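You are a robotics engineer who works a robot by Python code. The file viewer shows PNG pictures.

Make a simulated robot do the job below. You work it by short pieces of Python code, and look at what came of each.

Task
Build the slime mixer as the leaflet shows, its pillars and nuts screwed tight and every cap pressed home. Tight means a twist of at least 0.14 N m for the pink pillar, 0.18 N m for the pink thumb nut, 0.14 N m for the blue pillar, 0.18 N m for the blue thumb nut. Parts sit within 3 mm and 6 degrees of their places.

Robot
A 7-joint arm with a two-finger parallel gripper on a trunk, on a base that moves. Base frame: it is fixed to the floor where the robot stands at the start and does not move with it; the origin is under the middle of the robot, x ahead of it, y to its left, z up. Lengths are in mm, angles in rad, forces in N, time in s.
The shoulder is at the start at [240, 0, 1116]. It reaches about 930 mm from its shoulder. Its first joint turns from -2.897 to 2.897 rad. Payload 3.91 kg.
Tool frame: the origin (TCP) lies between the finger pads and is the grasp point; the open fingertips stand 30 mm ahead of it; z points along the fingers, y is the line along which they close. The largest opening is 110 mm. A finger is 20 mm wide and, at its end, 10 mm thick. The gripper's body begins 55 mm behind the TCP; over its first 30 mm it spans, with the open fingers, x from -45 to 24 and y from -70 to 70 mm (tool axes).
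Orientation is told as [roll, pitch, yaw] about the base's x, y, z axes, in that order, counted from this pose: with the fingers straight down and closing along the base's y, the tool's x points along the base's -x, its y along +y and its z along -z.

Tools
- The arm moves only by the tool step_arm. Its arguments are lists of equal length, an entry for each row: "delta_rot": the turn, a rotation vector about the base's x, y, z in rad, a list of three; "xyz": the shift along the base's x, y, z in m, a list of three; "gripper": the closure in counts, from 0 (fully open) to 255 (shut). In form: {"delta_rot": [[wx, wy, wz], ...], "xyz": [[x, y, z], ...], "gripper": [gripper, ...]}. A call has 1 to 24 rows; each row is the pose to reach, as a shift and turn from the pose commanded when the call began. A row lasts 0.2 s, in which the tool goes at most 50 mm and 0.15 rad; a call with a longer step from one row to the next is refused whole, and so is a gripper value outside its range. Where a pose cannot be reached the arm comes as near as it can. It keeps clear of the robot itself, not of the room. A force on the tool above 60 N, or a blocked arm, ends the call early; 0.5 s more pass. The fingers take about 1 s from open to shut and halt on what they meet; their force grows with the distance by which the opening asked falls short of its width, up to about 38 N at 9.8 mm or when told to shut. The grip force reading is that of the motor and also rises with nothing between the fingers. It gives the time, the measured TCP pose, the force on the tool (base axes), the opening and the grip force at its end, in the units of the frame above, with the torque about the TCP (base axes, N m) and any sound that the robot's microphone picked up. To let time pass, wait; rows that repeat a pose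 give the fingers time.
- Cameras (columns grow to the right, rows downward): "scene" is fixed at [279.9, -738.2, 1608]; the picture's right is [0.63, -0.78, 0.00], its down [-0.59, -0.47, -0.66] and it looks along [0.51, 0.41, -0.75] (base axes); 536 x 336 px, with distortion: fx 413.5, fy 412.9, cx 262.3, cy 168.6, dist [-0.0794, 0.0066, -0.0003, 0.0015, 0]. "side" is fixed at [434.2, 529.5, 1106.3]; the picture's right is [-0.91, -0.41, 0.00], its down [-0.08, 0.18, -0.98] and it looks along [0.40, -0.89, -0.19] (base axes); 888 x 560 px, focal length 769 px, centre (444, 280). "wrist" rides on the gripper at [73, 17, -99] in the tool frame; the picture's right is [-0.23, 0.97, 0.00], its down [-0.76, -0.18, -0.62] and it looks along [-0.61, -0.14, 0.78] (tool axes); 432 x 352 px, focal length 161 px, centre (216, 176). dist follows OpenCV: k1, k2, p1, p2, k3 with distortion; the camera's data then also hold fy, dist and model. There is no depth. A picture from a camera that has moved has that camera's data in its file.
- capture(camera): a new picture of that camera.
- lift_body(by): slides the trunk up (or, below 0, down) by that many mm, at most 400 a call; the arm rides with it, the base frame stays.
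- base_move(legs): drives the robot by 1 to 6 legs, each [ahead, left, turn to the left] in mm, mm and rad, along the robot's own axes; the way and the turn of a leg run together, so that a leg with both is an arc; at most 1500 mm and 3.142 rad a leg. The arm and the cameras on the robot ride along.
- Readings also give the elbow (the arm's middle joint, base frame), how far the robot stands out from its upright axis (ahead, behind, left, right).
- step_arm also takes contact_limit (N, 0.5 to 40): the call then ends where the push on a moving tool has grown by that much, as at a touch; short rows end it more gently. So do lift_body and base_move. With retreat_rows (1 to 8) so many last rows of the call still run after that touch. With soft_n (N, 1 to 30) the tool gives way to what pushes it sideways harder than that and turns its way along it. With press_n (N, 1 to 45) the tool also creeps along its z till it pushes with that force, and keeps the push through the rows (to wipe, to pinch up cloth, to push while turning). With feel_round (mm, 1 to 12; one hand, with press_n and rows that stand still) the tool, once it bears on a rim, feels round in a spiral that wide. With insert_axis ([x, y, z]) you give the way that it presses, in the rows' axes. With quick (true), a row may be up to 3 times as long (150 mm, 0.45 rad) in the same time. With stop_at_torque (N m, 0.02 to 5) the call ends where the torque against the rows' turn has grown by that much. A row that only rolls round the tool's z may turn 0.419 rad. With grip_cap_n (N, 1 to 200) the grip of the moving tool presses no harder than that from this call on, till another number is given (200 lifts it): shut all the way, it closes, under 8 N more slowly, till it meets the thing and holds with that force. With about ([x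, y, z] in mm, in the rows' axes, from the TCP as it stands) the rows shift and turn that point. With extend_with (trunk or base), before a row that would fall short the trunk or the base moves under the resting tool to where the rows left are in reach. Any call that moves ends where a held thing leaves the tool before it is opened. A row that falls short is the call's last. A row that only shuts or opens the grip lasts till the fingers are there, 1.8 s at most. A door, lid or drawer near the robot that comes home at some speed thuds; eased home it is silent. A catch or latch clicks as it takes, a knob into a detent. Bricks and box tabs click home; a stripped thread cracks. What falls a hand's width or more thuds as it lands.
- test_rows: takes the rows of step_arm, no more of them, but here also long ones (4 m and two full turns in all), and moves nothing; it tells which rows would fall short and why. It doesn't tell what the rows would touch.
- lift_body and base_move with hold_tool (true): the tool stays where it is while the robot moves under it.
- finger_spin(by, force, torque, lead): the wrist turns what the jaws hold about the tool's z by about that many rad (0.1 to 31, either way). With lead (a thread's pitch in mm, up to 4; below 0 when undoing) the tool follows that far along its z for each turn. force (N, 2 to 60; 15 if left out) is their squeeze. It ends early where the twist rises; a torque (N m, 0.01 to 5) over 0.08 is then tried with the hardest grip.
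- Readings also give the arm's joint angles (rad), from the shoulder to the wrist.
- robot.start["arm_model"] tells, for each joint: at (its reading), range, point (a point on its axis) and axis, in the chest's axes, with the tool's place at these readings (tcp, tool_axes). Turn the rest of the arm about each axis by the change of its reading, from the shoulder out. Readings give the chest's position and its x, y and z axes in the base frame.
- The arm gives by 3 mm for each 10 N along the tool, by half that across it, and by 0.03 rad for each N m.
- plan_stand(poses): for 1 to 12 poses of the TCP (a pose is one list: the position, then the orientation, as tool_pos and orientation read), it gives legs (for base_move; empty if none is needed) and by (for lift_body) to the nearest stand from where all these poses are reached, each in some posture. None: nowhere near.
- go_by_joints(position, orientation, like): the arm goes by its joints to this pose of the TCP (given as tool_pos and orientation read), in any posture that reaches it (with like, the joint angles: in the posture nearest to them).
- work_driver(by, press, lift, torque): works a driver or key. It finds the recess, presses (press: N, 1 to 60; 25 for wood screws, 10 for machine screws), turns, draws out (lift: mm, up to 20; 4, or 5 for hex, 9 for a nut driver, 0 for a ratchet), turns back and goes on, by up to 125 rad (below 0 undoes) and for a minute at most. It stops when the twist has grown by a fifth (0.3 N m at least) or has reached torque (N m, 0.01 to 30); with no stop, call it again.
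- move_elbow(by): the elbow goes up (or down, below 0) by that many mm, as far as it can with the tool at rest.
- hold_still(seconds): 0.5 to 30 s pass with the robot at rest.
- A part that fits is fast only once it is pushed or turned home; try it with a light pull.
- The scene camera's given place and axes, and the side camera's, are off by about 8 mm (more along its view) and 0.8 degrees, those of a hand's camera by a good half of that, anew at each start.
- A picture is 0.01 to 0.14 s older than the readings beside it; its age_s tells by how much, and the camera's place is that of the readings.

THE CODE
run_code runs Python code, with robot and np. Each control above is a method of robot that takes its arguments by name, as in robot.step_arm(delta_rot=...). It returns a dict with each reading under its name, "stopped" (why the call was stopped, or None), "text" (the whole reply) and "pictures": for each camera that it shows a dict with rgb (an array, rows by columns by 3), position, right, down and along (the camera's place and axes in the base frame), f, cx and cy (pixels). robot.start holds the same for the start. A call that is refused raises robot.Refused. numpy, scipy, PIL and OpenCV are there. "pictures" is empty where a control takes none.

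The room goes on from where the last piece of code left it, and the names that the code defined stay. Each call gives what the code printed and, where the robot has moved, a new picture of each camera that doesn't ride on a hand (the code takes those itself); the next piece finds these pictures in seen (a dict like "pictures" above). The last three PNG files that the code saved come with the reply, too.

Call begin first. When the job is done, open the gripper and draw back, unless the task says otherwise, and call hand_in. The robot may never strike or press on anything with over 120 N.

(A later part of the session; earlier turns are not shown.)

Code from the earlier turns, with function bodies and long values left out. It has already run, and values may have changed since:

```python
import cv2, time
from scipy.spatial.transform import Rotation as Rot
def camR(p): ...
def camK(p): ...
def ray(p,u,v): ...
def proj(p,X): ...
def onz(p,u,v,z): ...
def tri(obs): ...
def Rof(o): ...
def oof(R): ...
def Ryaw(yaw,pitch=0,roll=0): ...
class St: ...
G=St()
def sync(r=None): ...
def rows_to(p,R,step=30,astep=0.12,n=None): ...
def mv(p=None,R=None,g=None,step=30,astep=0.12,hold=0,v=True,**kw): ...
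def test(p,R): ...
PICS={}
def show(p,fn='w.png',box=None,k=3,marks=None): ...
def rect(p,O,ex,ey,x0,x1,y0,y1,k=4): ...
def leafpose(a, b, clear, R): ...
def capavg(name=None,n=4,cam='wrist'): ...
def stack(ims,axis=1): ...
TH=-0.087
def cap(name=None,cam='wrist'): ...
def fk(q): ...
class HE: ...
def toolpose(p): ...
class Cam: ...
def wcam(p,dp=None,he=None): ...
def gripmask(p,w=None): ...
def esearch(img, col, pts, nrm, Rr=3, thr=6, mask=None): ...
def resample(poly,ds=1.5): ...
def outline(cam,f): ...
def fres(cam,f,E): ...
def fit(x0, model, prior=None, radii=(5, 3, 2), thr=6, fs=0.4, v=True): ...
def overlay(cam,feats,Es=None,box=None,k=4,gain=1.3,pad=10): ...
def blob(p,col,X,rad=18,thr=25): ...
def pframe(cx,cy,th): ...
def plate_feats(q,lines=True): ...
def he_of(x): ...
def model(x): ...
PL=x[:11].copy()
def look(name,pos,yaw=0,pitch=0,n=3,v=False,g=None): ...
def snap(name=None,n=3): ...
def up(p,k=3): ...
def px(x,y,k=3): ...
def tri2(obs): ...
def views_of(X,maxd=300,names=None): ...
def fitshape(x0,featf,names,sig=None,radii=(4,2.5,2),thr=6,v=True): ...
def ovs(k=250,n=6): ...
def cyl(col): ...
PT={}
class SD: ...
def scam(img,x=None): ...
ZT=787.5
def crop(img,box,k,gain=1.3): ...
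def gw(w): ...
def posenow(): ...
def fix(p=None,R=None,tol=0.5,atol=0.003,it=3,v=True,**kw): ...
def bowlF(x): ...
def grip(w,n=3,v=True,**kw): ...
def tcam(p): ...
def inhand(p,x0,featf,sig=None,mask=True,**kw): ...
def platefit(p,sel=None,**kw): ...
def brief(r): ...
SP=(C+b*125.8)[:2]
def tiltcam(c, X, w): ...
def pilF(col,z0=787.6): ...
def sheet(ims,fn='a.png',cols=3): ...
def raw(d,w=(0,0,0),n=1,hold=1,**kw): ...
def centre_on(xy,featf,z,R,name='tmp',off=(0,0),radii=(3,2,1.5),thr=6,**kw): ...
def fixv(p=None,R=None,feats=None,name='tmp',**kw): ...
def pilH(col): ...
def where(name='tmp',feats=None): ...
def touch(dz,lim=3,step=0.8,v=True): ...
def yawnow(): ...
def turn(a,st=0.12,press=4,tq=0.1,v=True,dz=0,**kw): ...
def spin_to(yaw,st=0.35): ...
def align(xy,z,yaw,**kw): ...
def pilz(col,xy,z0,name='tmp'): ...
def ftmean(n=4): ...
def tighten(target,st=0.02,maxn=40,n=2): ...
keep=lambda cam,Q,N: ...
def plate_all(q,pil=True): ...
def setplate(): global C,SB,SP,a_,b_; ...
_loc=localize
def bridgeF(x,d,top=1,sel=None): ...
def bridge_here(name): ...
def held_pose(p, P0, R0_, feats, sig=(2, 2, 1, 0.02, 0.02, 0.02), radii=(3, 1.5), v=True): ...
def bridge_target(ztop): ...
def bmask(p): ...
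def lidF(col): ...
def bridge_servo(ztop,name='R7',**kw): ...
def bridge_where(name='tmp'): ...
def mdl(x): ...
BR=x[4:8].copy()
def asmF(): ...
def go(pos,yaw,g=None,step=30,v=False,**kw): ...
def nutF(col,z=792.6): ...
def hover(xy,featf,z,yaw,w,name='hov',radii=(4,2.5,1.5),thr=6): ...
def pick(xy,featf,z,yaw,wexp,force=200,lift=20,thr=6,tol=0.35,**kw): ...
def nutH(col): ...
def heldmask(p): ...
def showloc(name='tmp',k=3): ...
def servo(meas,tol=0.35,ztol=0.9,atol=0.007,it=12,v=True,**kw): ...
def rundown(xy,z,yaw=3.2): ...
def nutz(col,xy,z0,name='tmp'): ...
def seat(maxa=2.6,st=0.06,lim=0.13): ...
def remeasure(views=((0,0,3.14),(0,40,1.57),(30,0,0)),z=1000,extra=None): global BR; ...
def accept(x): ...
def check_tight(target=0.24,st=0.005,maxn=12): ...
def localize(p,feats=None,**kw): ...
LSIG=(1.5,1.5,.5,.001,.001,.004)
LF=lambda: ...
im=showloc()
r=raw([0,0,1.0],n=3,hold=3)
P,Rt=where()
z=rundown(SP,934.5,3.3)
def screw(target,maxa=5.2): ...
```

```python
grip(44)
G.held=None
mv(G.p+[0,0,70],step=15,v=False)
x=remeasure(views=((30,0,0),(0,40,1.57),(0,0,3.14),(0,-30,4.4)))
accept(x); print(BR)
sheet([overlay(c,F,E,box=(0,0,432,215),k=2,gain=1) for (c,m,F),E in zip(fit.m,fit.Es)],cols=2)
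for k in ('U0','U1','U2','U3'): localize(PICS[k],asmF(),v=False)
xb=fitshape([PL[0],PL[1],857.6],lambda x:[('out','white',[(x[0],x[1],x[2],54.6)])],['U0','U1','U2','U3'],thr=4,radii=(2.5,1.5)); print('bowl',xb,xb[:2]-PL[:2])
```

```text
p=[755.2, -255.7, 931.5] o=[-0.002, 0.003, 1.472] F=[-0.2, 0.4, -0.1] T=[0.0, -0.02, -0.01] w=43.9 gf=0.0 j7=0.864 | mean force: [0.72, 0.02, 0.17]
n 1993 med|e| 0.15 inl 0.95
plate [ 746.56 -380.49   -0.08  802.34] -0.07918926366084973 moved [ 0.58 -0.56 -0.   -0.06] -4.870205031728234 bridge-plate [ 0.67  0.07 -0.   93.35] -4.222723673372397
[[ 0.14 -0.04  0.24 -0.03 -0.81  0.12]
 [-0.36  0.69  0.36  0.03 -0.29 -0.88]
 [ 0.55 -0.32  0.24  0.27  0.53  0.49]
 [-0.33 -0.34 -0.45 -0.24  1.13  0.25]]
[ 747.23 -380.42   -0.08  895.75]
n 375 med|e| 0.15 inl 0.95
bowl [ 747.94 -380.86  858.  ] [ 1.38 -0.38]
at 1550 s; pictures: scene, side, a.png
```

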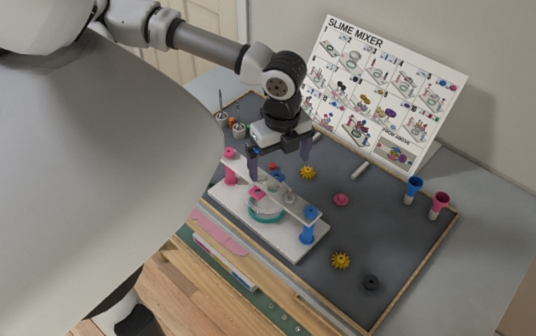

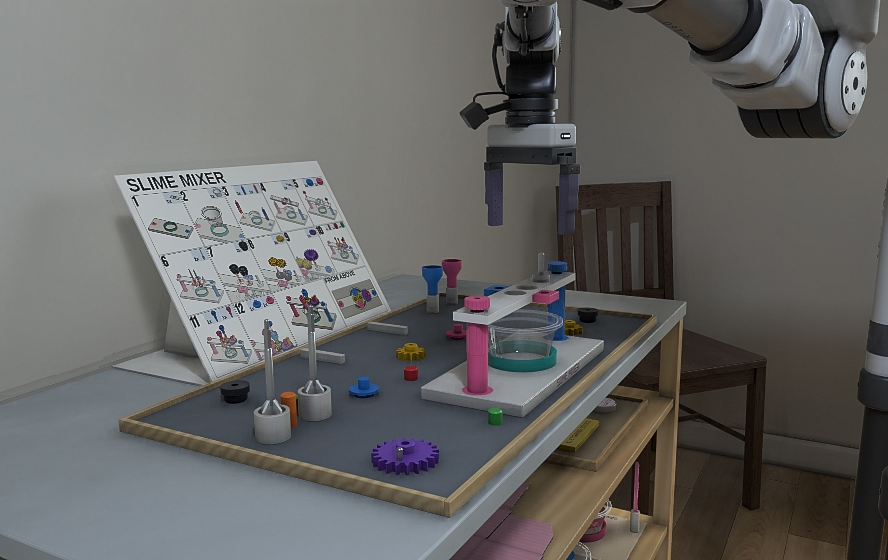

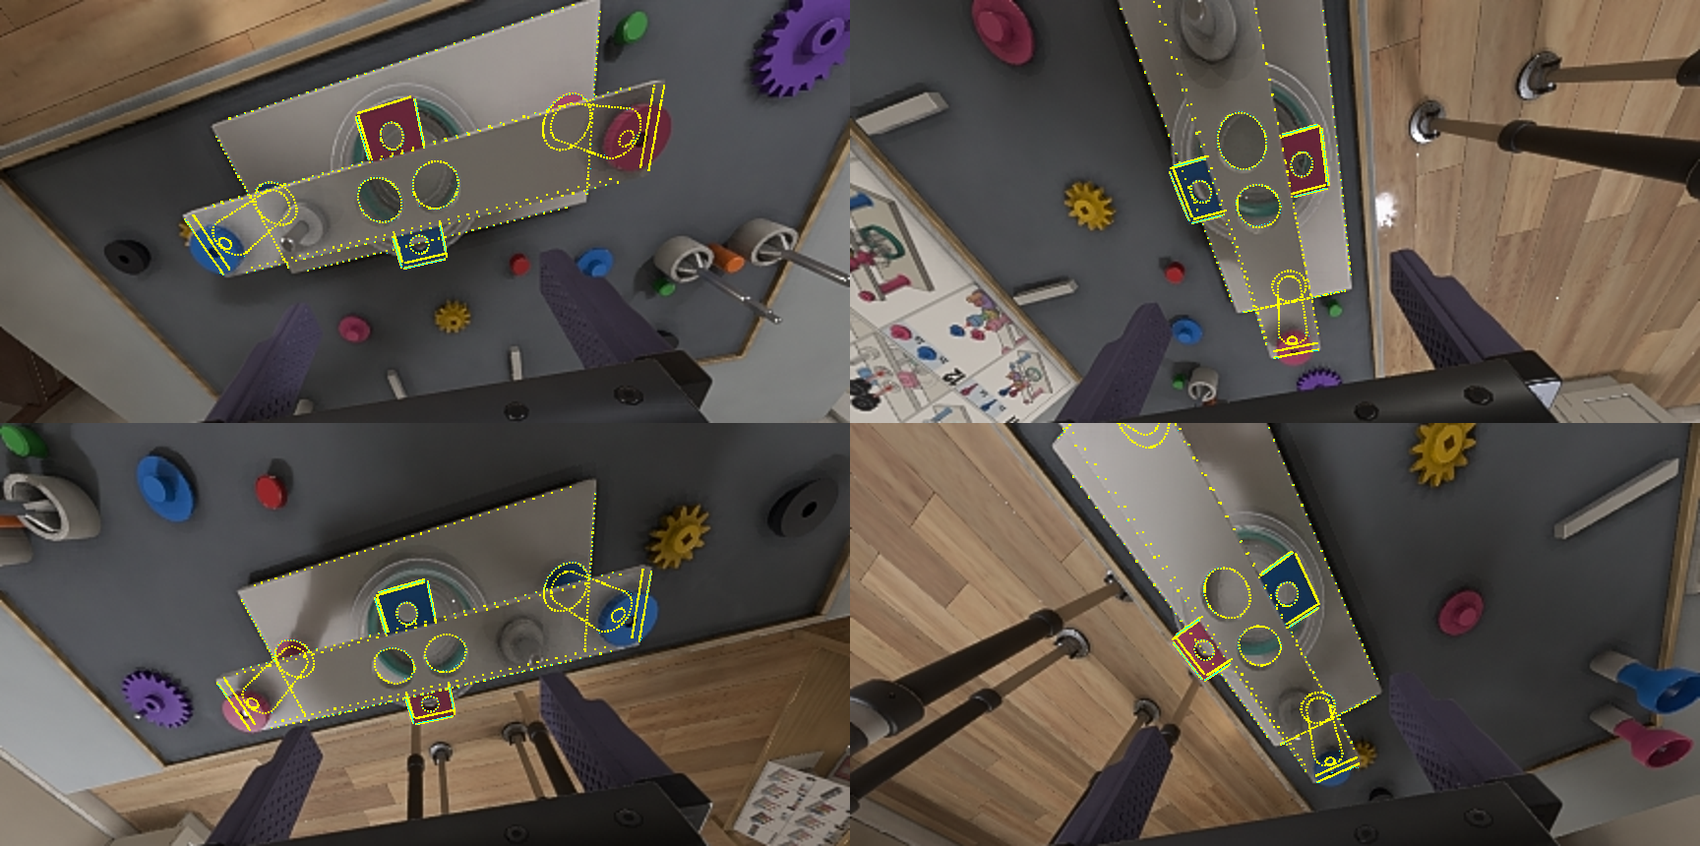

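```python
LF=asmF; LSIG=(.7,.7,.5,.001,.001,.002)
def topview(p,xy,z,half=20,k=12,gain=1.4):
    c=wcam(p); t=np.arange(-half,half,1/k); U,V=np.meshgrid(t,t)
    X=np.stack([xy[0]-V,xy[1]-U,np.full_like(U,z)],-1); uv=c.proj(X).astype(np.float32)   # up: +x, left: +y
    im=cv2.remap(p['rgb'],uv[...,0],uv[...,1],cv2.INTER_CUBIC); return np.clip(im*float(gain),0,255).astype(np.uint8)
def under(xy,z,yaw):
    R=Ryaw(yaw); o=R@HE.t; return np.array([xy[0]-o[0],xy[1]-o[1],z])
go([850,-200,1000],1.57)
B1=np.array([913.4,-80.7]); B2=np.array([908.5,-150.5])
go(under(B2,955,1.57)+[0,-6,0],1.57); a=snap('be2',4)
go(under(B1,955,1.57)+[0,-6,0],1.57); b=snap('be1',4)
sd=capavg(None,6,'side')
sheet([topview(a,B2,830),topview(a,B2,903,8,30),topview(b,B1,830),topview(b,B1,903,8,30)],'a.png',4)
crop(sd['rgb'],(245,295,335,450),9).save('b.png')
```

```text
at 1558 s; pictures: scene, side, a.png, b.png
```

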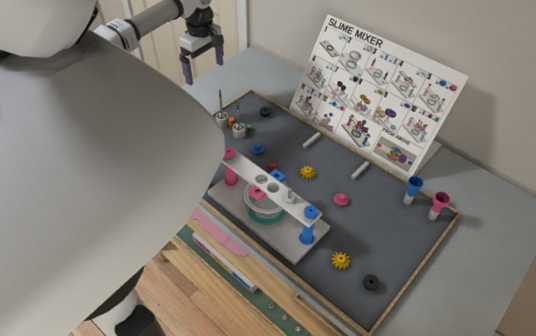

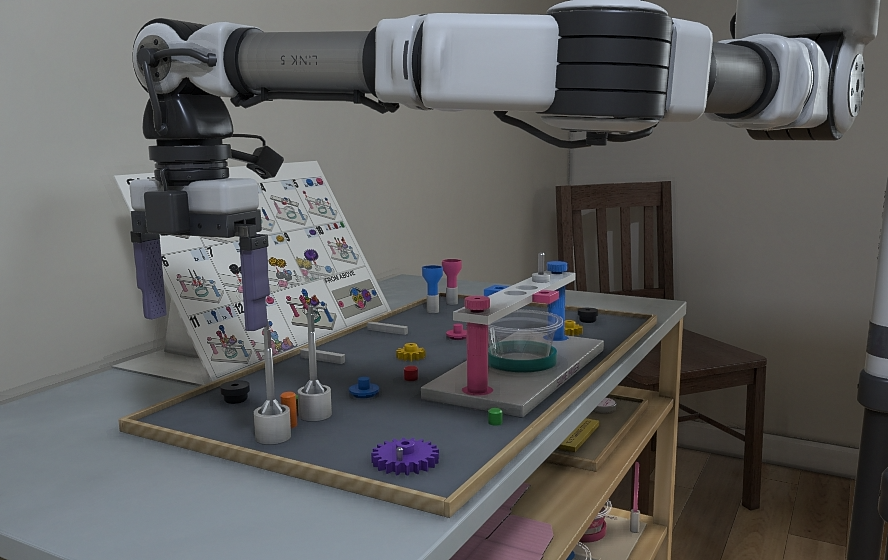

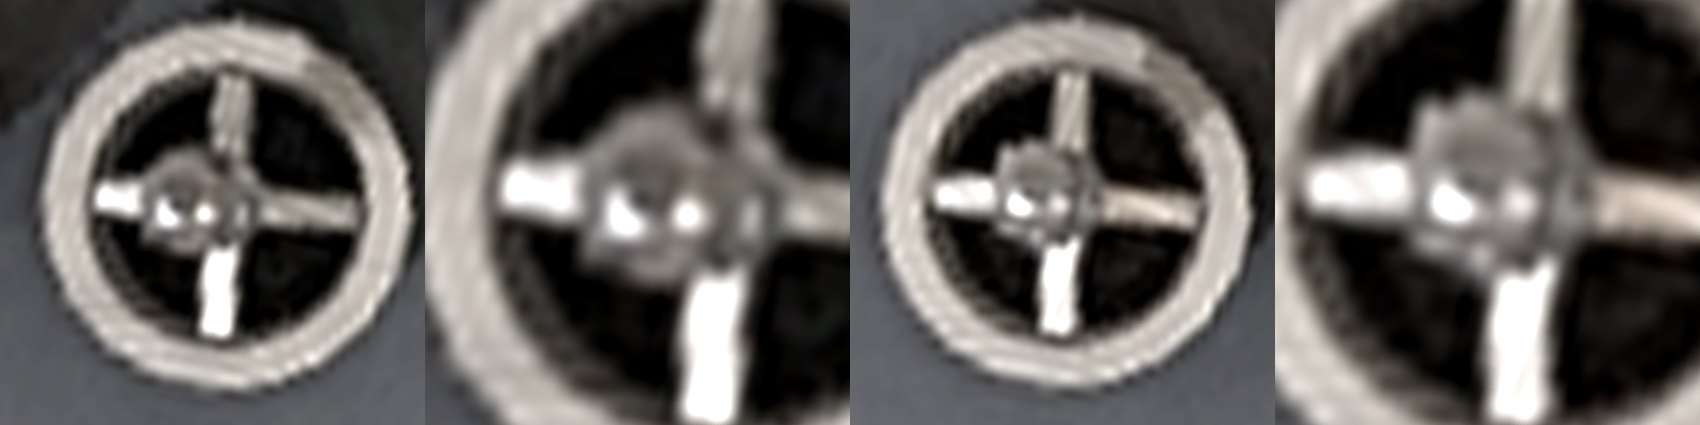

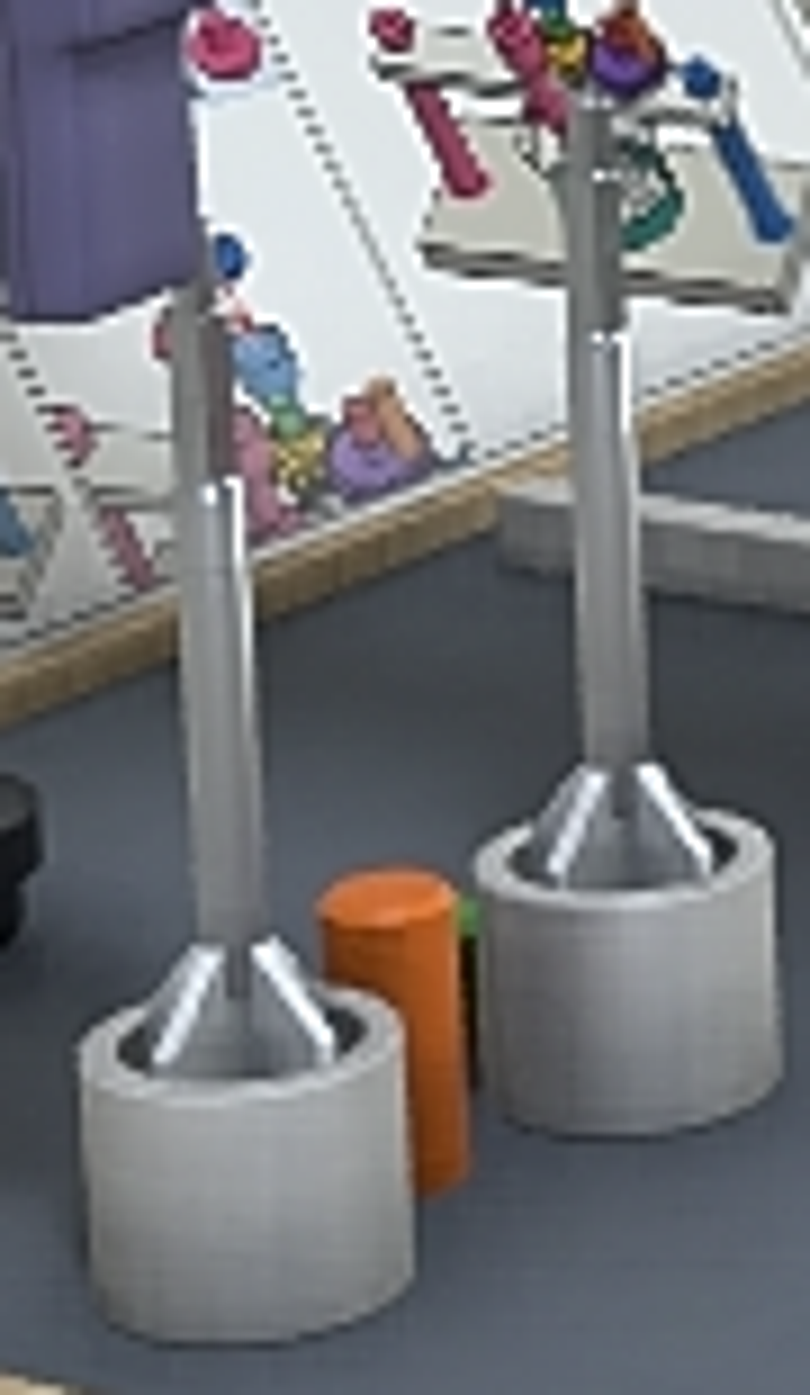

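```python
def cupF(x): return [('out','white',[(x[0],x[1],ZT,x[3]),(x[0],x[1],x[2],x[3])]),('in','white',[(x[0],x[1],x[2],x[4])])]
VIEWS=[k for k in PICS if 'mask' in PICS[k]]
for nm,B in (('cup1',B1),('cup2',B2)):
    x=fitshape([*B,817,17,13],cupF,['be1','be2','S6','S7','S8','S8b']); print(x); PT[nm]=x
def cupF2(x): return cupF([x[0],x[1],*PT['cup2'][2:]])
yaw=1.57+TH
x=hover(PT['cup2'][:2],cupF2,960,yaw,26)
mv([*x,917],Ryaw(yaw),step=8,hold=1,contact_limit=3)
xy=centre_on(x,cupF2,917,Ryaw(yaw),'pk')
p=PICS['pk']; sd=capavg(None,3,'side')
F=[('out','white',[(*xy,903,2.7),(*xy,914,2.7)]),('out','white',[(*xy,835,4),(*xy,883,4)])]
sheet([overlay(wcam(p),F+cupF2(xy),k=700),overlay(scam(sd['rgb']),F,box=(280,270,350,425),k=4.5)])
print(test([747,-398,1075],Ryaw(yaw)))
```

```text
n 510 med|e| 0.28 inl 0.90
[914.25 -80.78 817.17  18.04  13.89]
n 510 med|e| 0.32 inl 0.87
[ 908.82 -150.93  819.24   17.82   13.97]
n 88 med|e| 0.12 inl 1.00
   hover fit [ 909.17 -151.44] [ 0.34 -0.51]
p=[909.2, -153.6, 917.3] o=[0.003, -0.004, 1.481] F=[-0.2, -0.1, -0.6] T=[0.0, 0.0, 0.03] w=26.1 gf=0.2 j7=1.244  err [ 0.03 -2.16  0.3 ]
   servo 3 e [-0.32 -0.28 -0.48] w [-3.13 -2.59  3.32]
   part at [ 909.04 -151.46] edges 102
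every row is in reach
at 1563 s; pictures: scene, side, a.png
```

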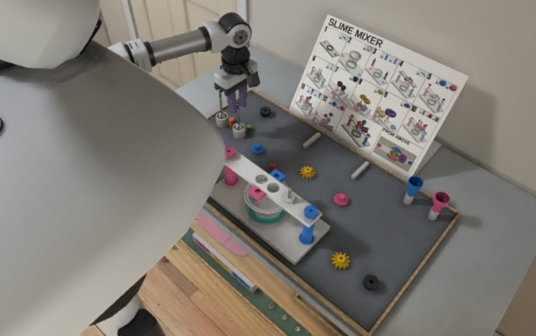

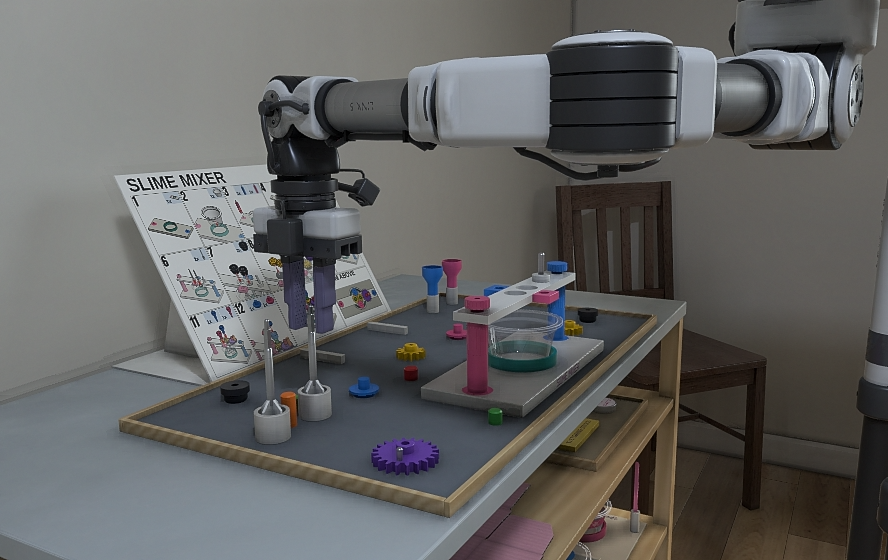

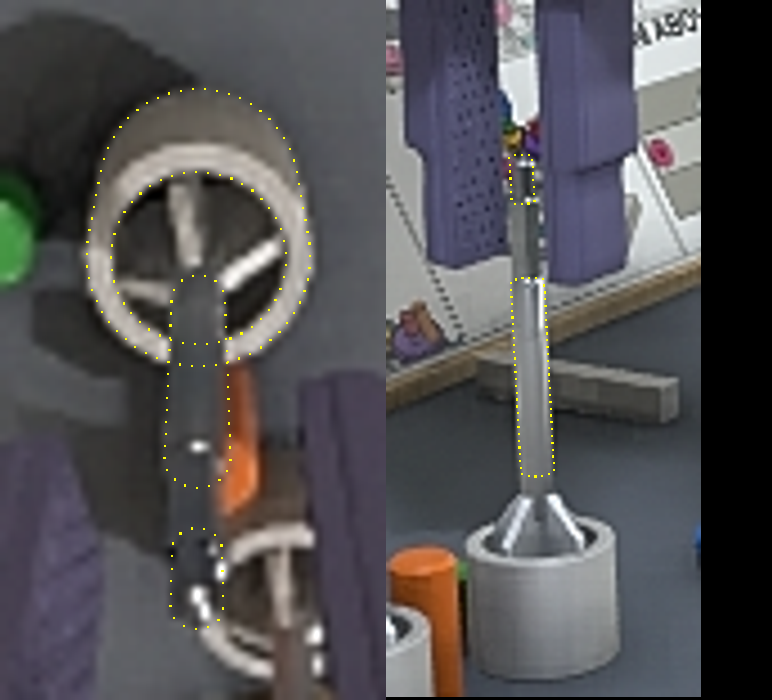

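```python
grip(13,v=False); r=grip(0,n=6,grip_cap_n=200)
r=mv(G.p+[0,0,45],step=4,hold=2,contact_limit=4)
p=snap('h'); sd=capavg(None,4,'side')
P,Rt=p['pose']
F=[('out','white',[(P[0],P[1],P[2]-90,4),(P[0],P[1],P[2]-34,4)])]
sheet([crop(p['rgb'],(180,60,260,200),6),overlay(scam(sd['rgb']),F,box=(275,250,350,425),k=5)])
```

```text
p=[909.0, -151.6, 917.4] o=[0.003, -0.004, 1.481] F=[0.2, -1.0, -0.7] T=[-0.02, -0.03, -0.01] w=4.2 gf=38.0 j7=1.25 | mean force: [0.25, 0.05, -0.04]
p=[911.0, -149.8, 961.8] o=[0.003, -0.004, 1.481] F=[-0.3, -1.2, -0.4] T=[0.0, 0.01, -0.05] w=4.2 gf=37.8 j7=1.253 | mean force: [0.1, 0.02, 0.23]  err [ 1.96  1.66 -0.2 ]
at 1569 s; pictures: scene, side, a.png
```

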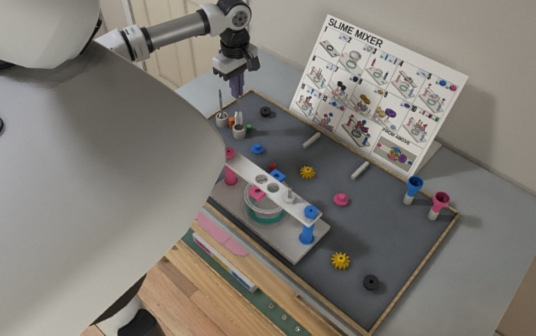

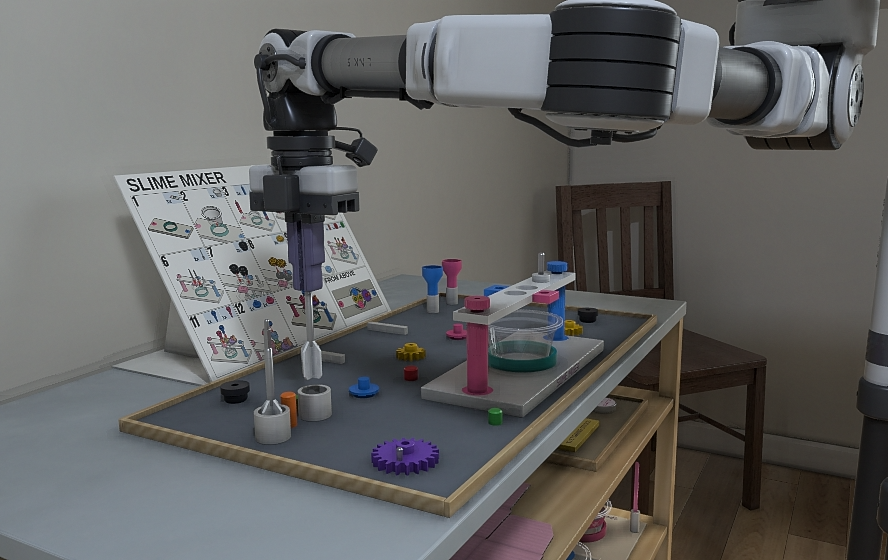

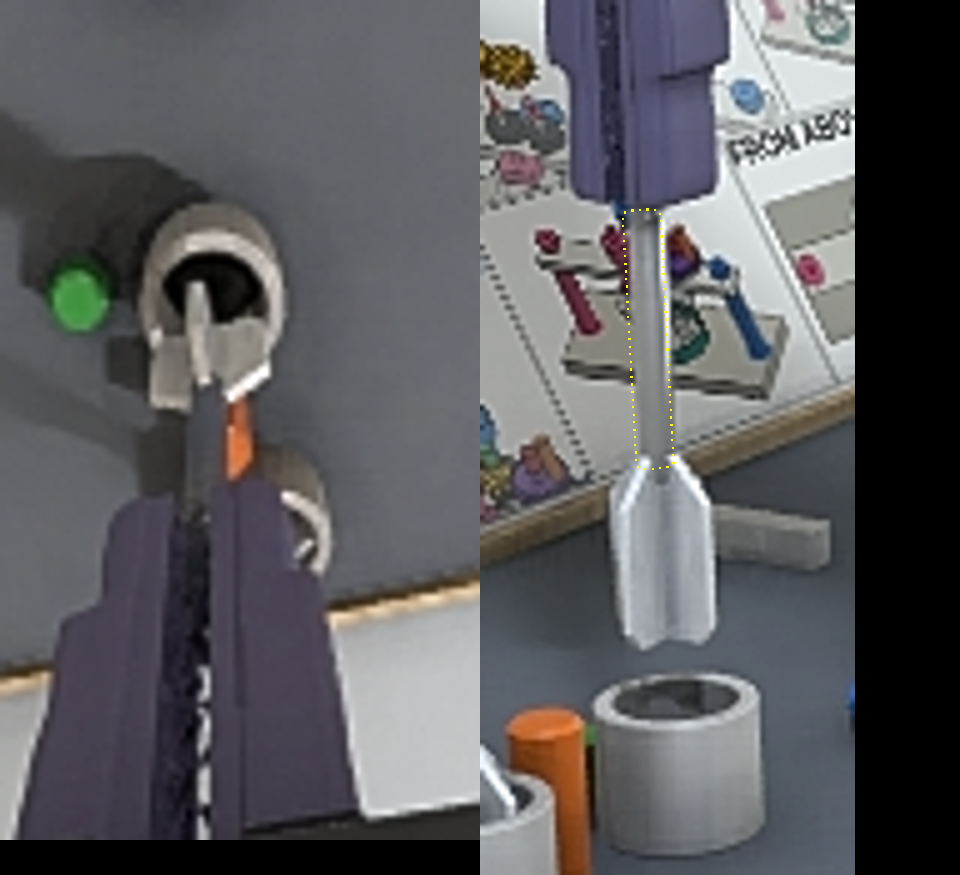

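```python
def bpt(b,a=0):
    Cq,aq,bq=pframe(*BR[:3]); return (Cq+bq*b+aq*a)[:2]
HA=bpt(18.07); HB=bpt(-18.07); print(HA,HB)
G.held=[(0,0,30,4),(0,0,90,13),(0,0,130,13)]
mv([G.p[0],G.p[1],1060],step=15,v=False)
mv([850,-380,1060],step=25,v=False)
go([*HB,1050],3.06,step=15)
ims=[]
for yaw in (3.06,1.49):
    go([*HB,1032],yaw,step=8); fixv(tol=0.4); p=PICS['tmp']; P,Rt=p['pose']
    F=[('out','white',[(*(P+Rt[:,2]*34),4),(*(P+Rt[:,2]*88),4)]),('out','white',[(*(P+Rt[:,2]*129),13)])]
    sd=capavg(None,4,'side'); c=scam(sd['rgb'])
    ims+=[overlay(wcam(p),F,k=7,pad=12),overlay(c,F+[('out','white',[(*HB,BR[3],14.2)])],k=7,pad=8)]
sheet(ims,cols=4)
```

```text
[ 748.74 -362.41] [ 745.72 -398.42]
   servo 1 e [ 0.02  0.36 -0.08] w [3.91 4.05 5.55]
   servo 1 e [ 0.32 -0.03 -0.35] w [ 3.58 -2.28 -0.29]
at 1583 s; pictures: scene, side, a.png
```

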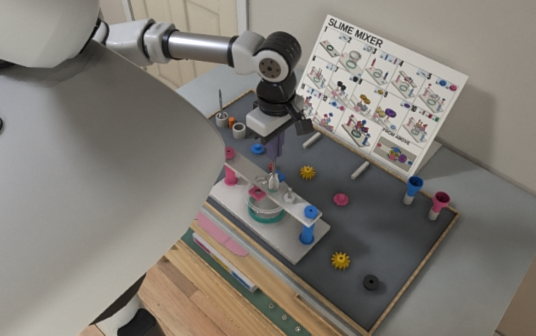

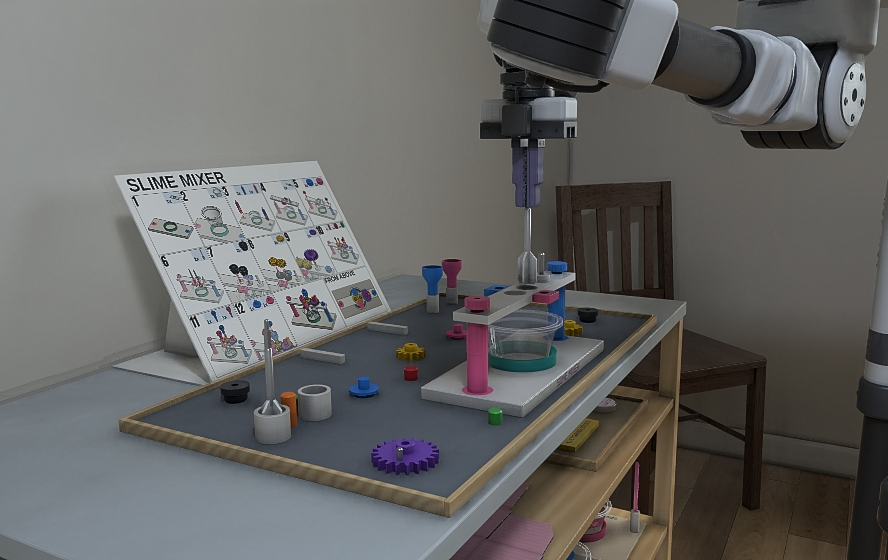

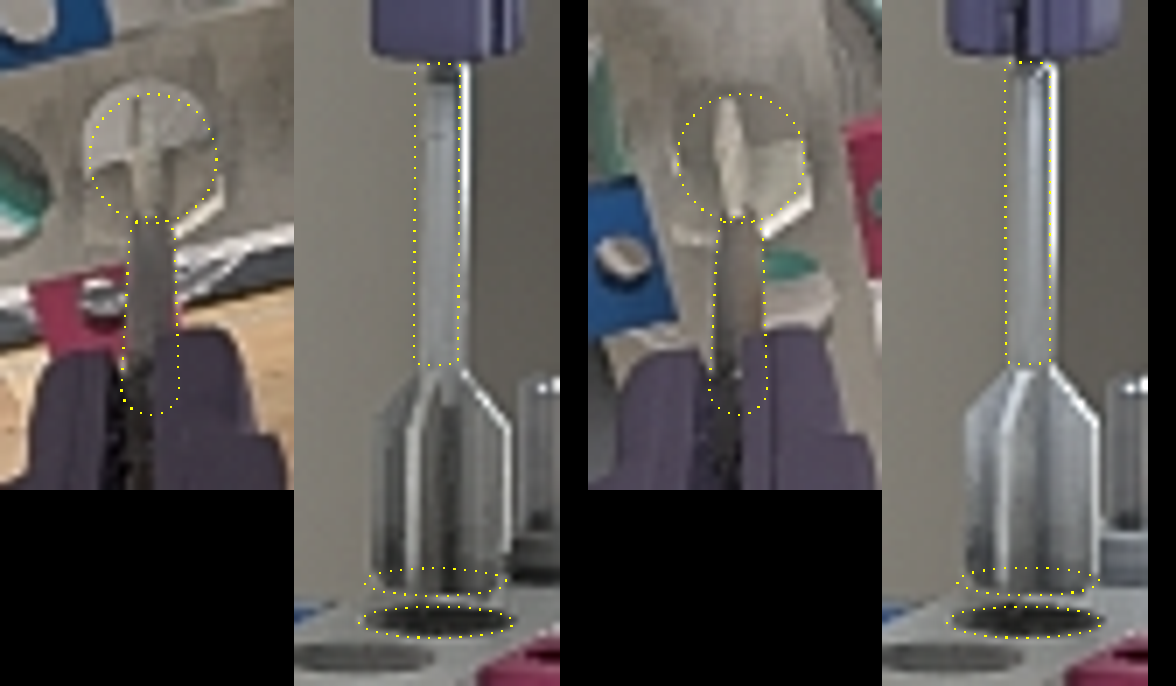

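```python
r=mv([*HB,1018],step=2,contact_limit=2.5)
if not r['stopped']:
    r=mv([*HB,975],step=4,contact_limit=3)
if not r['stopped']:
    r=mv([*HB,940],step=6,contact_limit=3,hold=1)
    fixv(tol=0.35)
    r=touch(10,lim=2,step=0.6)
P,Rt=where(); print(P[:2]-HB,P[2],Rot.from_matrix(Rt@Ryaw(1.49).T).as_rotvec()*1e3)
crop(capavg(None,3,'side')['rgb'],(470,230,590,380),7).save('a.png')
```

```text
p=[746.9, -397.7, 1016.6] o=[0.003, 0.004, 1.49] F=[-0.5, -0.2, 0.0] T=[0.05, -0.03, -0.05] w=4.2 gf=37.8 j7=0.368  err [ 1.18  0.72 -1.4 ]
p=[744.9, -397.5, 973.3] o=[0.003, 0.002, 1.49] F=[-0.1, -0.4, -1.0] T=[-0.01, -0.02, 0.01] w=4.2 gf=38.3 j7=0.363  err [-0.82  0.92 -1.7 ]
p=[746.6, -398.5, 939.5] o=[0.004, 0.005, 1.489] F=[-0.1, 1.1, 0.2] T=[0.01, 0.03, 0.01] w=4.2 gf=38.3 j7=0.358  err [ 0.88 -0.08 -0.5 ]
   servo 9 e [ 0.47 -0.17 -0.22] w [ 3.2  -2.82  0.05]
p=[746.3, -397.3, 937.5] o=[0.003, 0.006, 1.49] F=[-0.1, 0.5, 0.8] T=[0.01, 0.0, -0.01] w=4.2 gf=38.1 j7=0.361 | stopped in row 7: the force on the tool changed by as much as was asked
[0.19 0.64] 937.002491184649 [-3.68  3.29 -0.25]
at 1595 s; pictures: scene, side, a.png
```

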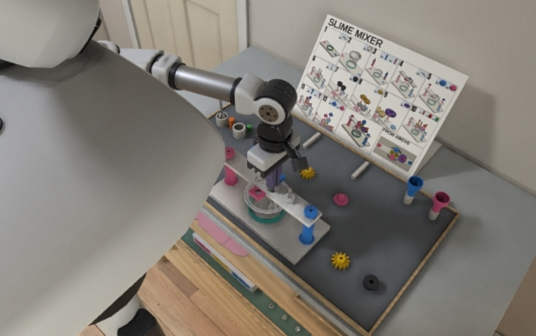

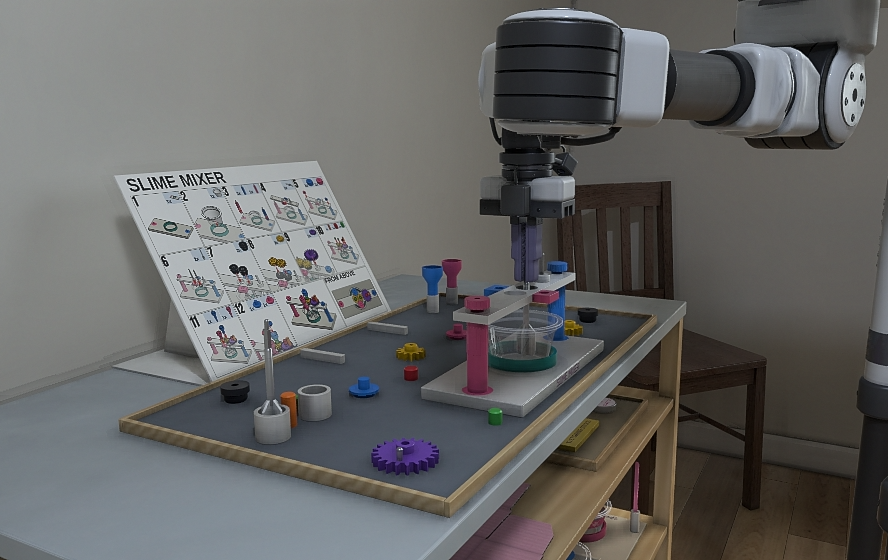

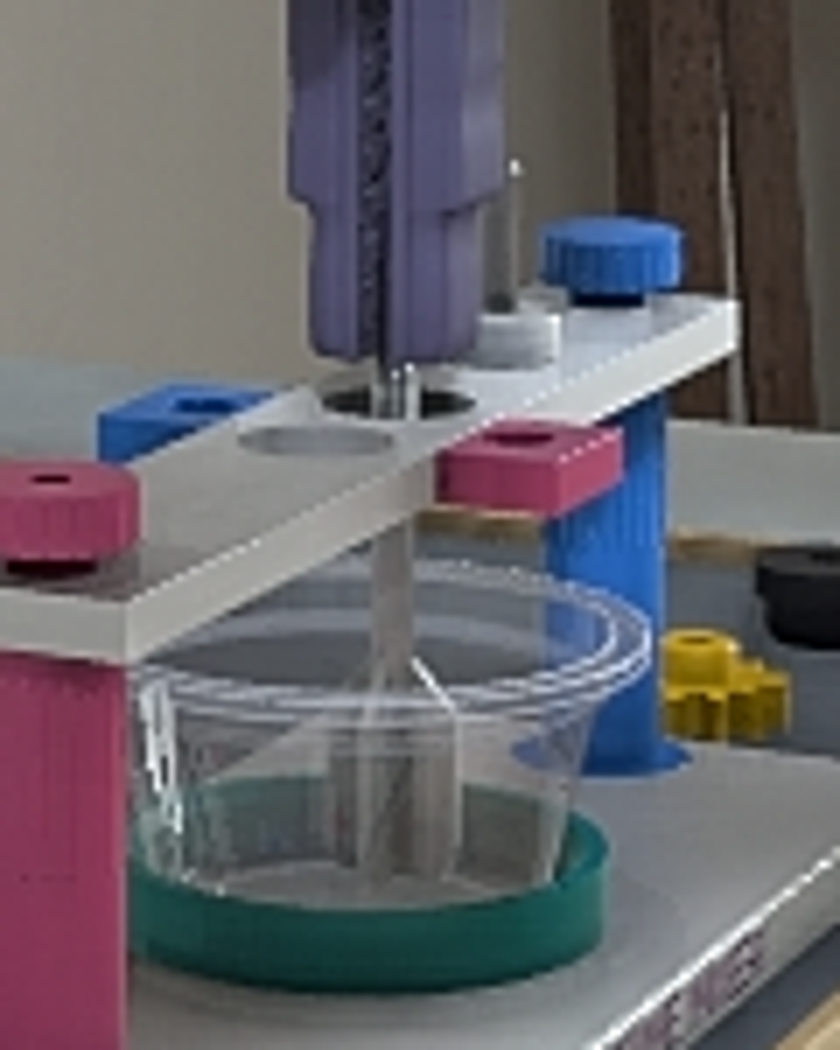

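```python
for i in range(3):
    r=raw([0,0,-0.5],hold=3); print(brief(r))
    if r['mean force'][2]>3: break
P,Rt=where(); print(P[:2]-HB,P[2])
```

```text
p=[746.4, -397.3, 937.5] o=[0.003, 0.004, 1.49] F=[-0.6, 0.3, 0.5] T=[0.02, 0.0, 0.02] w=4.2 gf=37.8 j7=0.361 | mean force: [-0.18, 0.06, 0.2]
p=[744.8, -398.0, 937.8] o=[-0.001, 0.004, 1.488] F=[0.8, 0.6, 2.8] T=[0.07, -0.09, -0.02] w=4.2 gf=38.2 j7=0.358 | mean force: [0.19, 0.36, 2.52]
p=[744.5, -397.6, 937.8] o=[-0.001, 0.005, 1.488] F=[0.1, -0.5, 2.9] T=[-0.01, -0.07, 0.0] w=4.2 gf=37.4 j7=0.36 | mean force: [0.63, -0.5, 2.47]
[-0.78  0.56] 936.8762127251384
at 1598 s; pictures: scene, side
```

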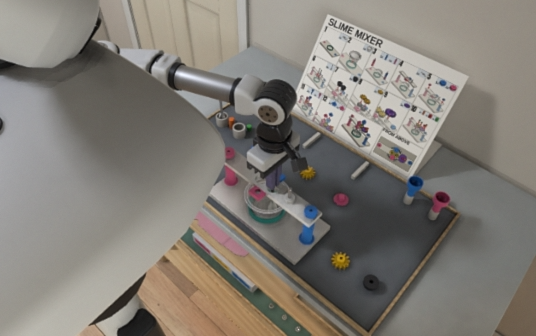

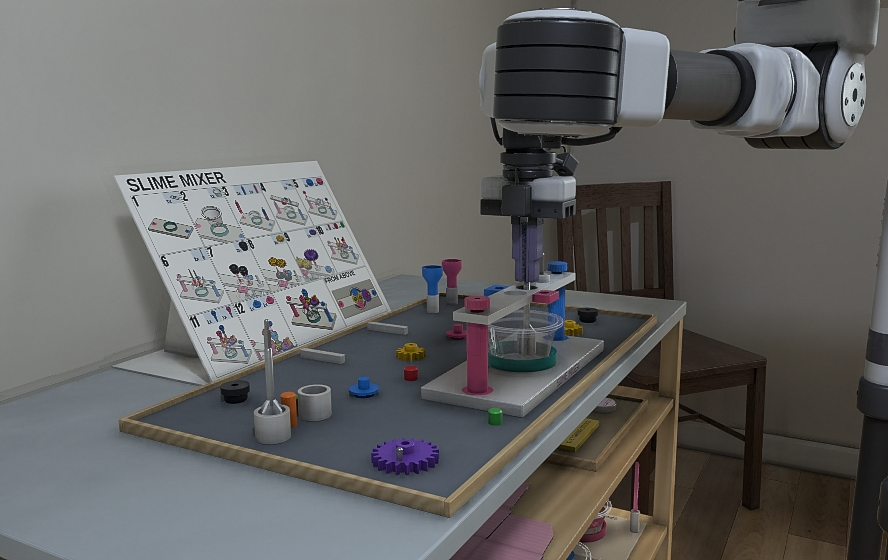

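```python
raw([0.4,-0.2,0.8],hold=2)
grip(3,n=2); grip(8,n=2); grip(20,n=2)
p=snap('b1'); localize(p,v=False); sd=capavg(None,3,'side')
F=[('out','white',[(*HB,923,2.7),(*HB,934,2.7)]),('out','white',[(*HB,855,4),(*HB,903,4)])]
sheet([overlay(wcam(p),F,k=9,pad=25),overlay(scam(sd['rgb']),F,box=(490,230,570,370),k=6)])
```

```text
p=[745.1, -398.3, 938.0] o=[0.003, 0.001, 1.49] F=[0.0, 1.0, 0.4] T=[0.0, -0.03, -0.01] w=5.1 gf=6.5 j7=0.358 | mean force: [-0.13, 0.0, -0.06]
p=[745.1, -398.3, 938.0] o=[0.003, 0.001, 1.49] F=[-0.4, -0.7, -0.4] T=[0.0, 0.06, 0.02] w=8.0 gf=0.0 j7=0.358 | mean force: [0.16, -0.39, -0.03]
p=[745.1, -398.3, 938.0] o=[0.003, 0.001, 1.49] F=[-0.3, 0.1, -0.8] T=[0.01, 0.03, -0.02] w=20.1 gf=0.0 j7=0.358 | mean force: [0.1, -0.12, 0.04]
at 1601 s; pictures: scene, side, a.png
```

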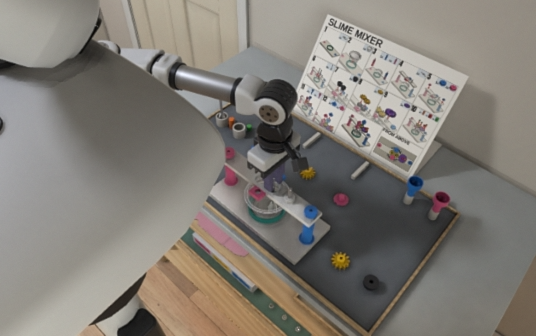

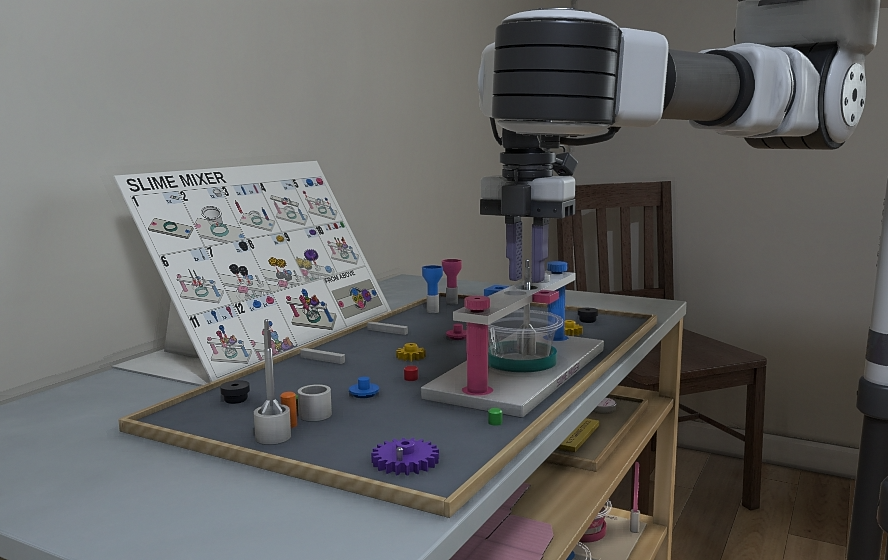

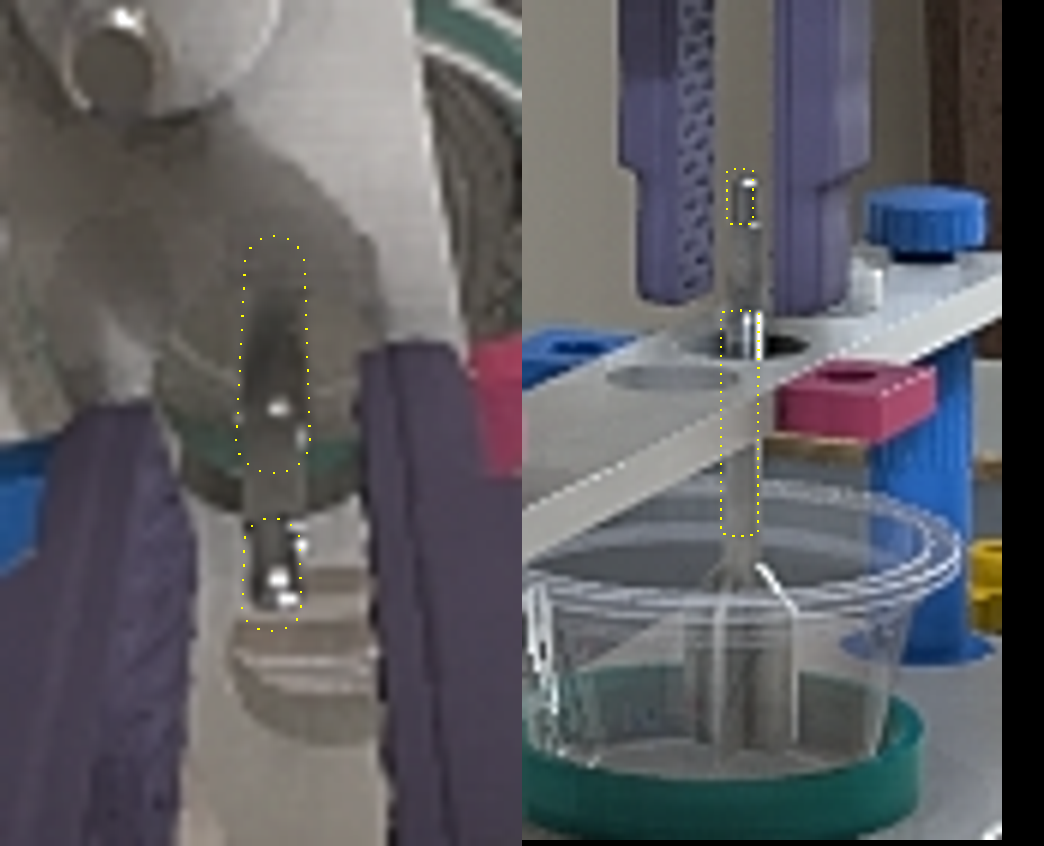

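```python
G.held=None
mv(G.p+[0,0,70],step=8,v=False)
def cupF1(x): return cupF([x[0],x[1],818.2,17.9,13.9])
yaw=1.57+TH
go([860,-200,1005],yaw)
x=hover(PT['cup1'][:2],cupF1,960,yaw,26)
assert np.linalg.norm(x-PT['cup1'][:2])<3
mv([*x,917],Ryaw(yaw),step=8,hold=1,contact_limit=3,v=False)
xy=centre_on(x,cupF1,917,Ryaw(yaw),'pk')
p=PICS['pk']; sd=capavg(None,3,'side')
F=[('out','white',[(*xy,903,2.7),(*xy,914,2.7)]),('out','white',[(*xy,835,4),(*xy,883,4)])]
sheet([overlay(wcam(p),F+cupF1(xy),k=700),overlay(scam(sd['rgb']),F,box=(235,285,310,450),k=4.5)])
```

```text
n 85 med|e| 0.10 inl 1.00
   hover fit [913.54 -81.24] [-0.71 -0.46]
   servo 5 e [ 0.12 -0.31 -0.55] w [-1.82  3.28  5.66]
   part at [914.71 -81.04] edges 95
at 1612 s; pictures: scene, side, a.png
```

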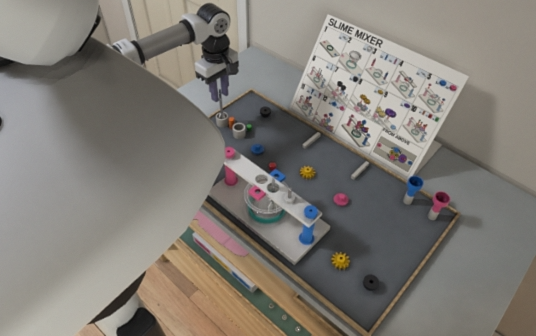

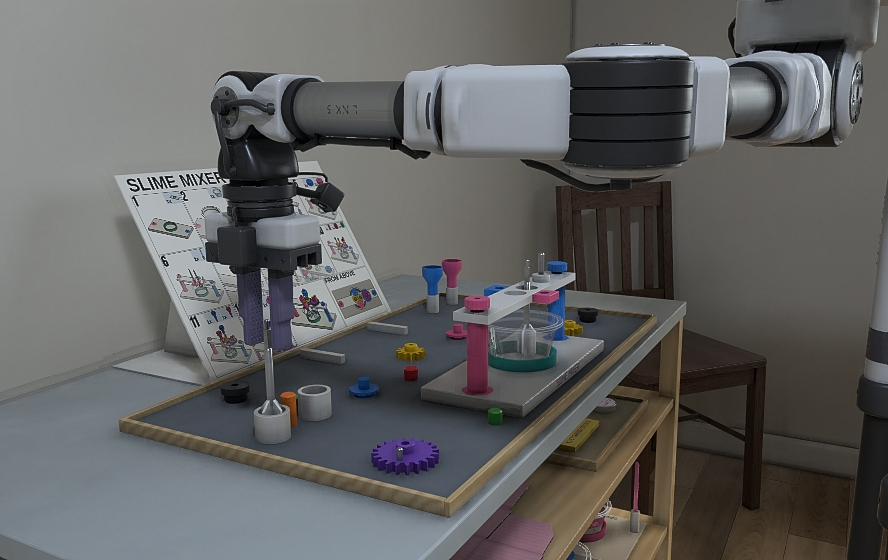

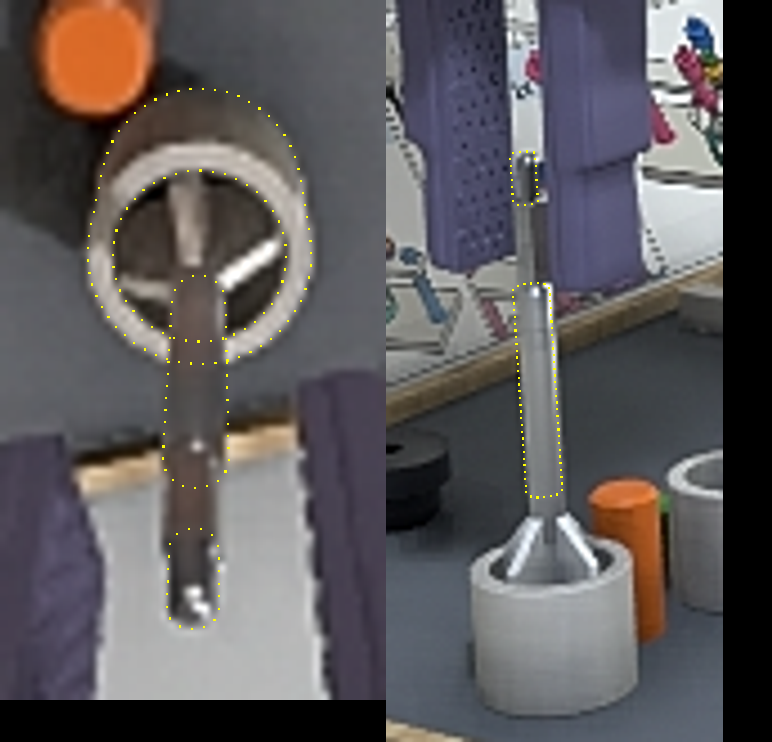

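```python
grip(13,v=False); r=grip(0,n=6,grip_cap_n=200); assert 3<r['grip_width']<8
r=mv(G.p+[0,0,45],step=4,hold=1,contact_limit=4); assert not r['stopped']
G.held=[(0,0,30,4),(0,0,90,13),(0,0,130,13)]
mv([G.p[0],G.p[1],1060],step=15,v=False)
mv([850,-350,1060],step=25,v=False)
go([*HA,1050],3.06,step=15)
ims=[]
for yaw in (3.06,1.75):
    go([*HA,1032],yaw,step=8); fixv(tol=0.4); p=PICS['tmp']; P,Rt=p['pose']
    F=[('out','white',[(*(P+Rt[:,2]*34),4),(*(P+Rt[:,2]*88),4)]),('out','white',[(*(P+Rt[:,2]*129),13)])]
    sd=capavg(None,4,'side'); c=scam(sd['rgb'])
    ims+=[overlay(wcam(p),F,k=7,pad=12),overlay(c,F+[('out','white',[(*HA,BR[3],14.2)])],k=7,pad=8)]
sheet(ims,cols=4)
```

```text
p=[914.6, -80.6, 917.9] o=[-0.003, -0.002, 1.477] F=[0.2, 0.2, 0.7] T=[0.02, 0.02, -0.02] w=4.1 gf=37.9 j7=1.445 | mean force: [0.12, -0.14, 0.24]
p=[913.8, -80.7, 962.1] o=[-0.003, -0.002, 1.477] F=[0.4, -0.3, 1.3] T=[0.0, 0.01, -0.01] w=4.1 gf=37.9 j7=1.438  err [-0.91  0.34  0.1 ]
   servo 3 e [-0.38 -0.24  0.56] w [-2.29 -4.91  6.01]
   servo 6 e [-0.23  0.29  0.79] w [-2.75  1.2   1.14]
at 1634 s; pictures: scene, side, a.png
```

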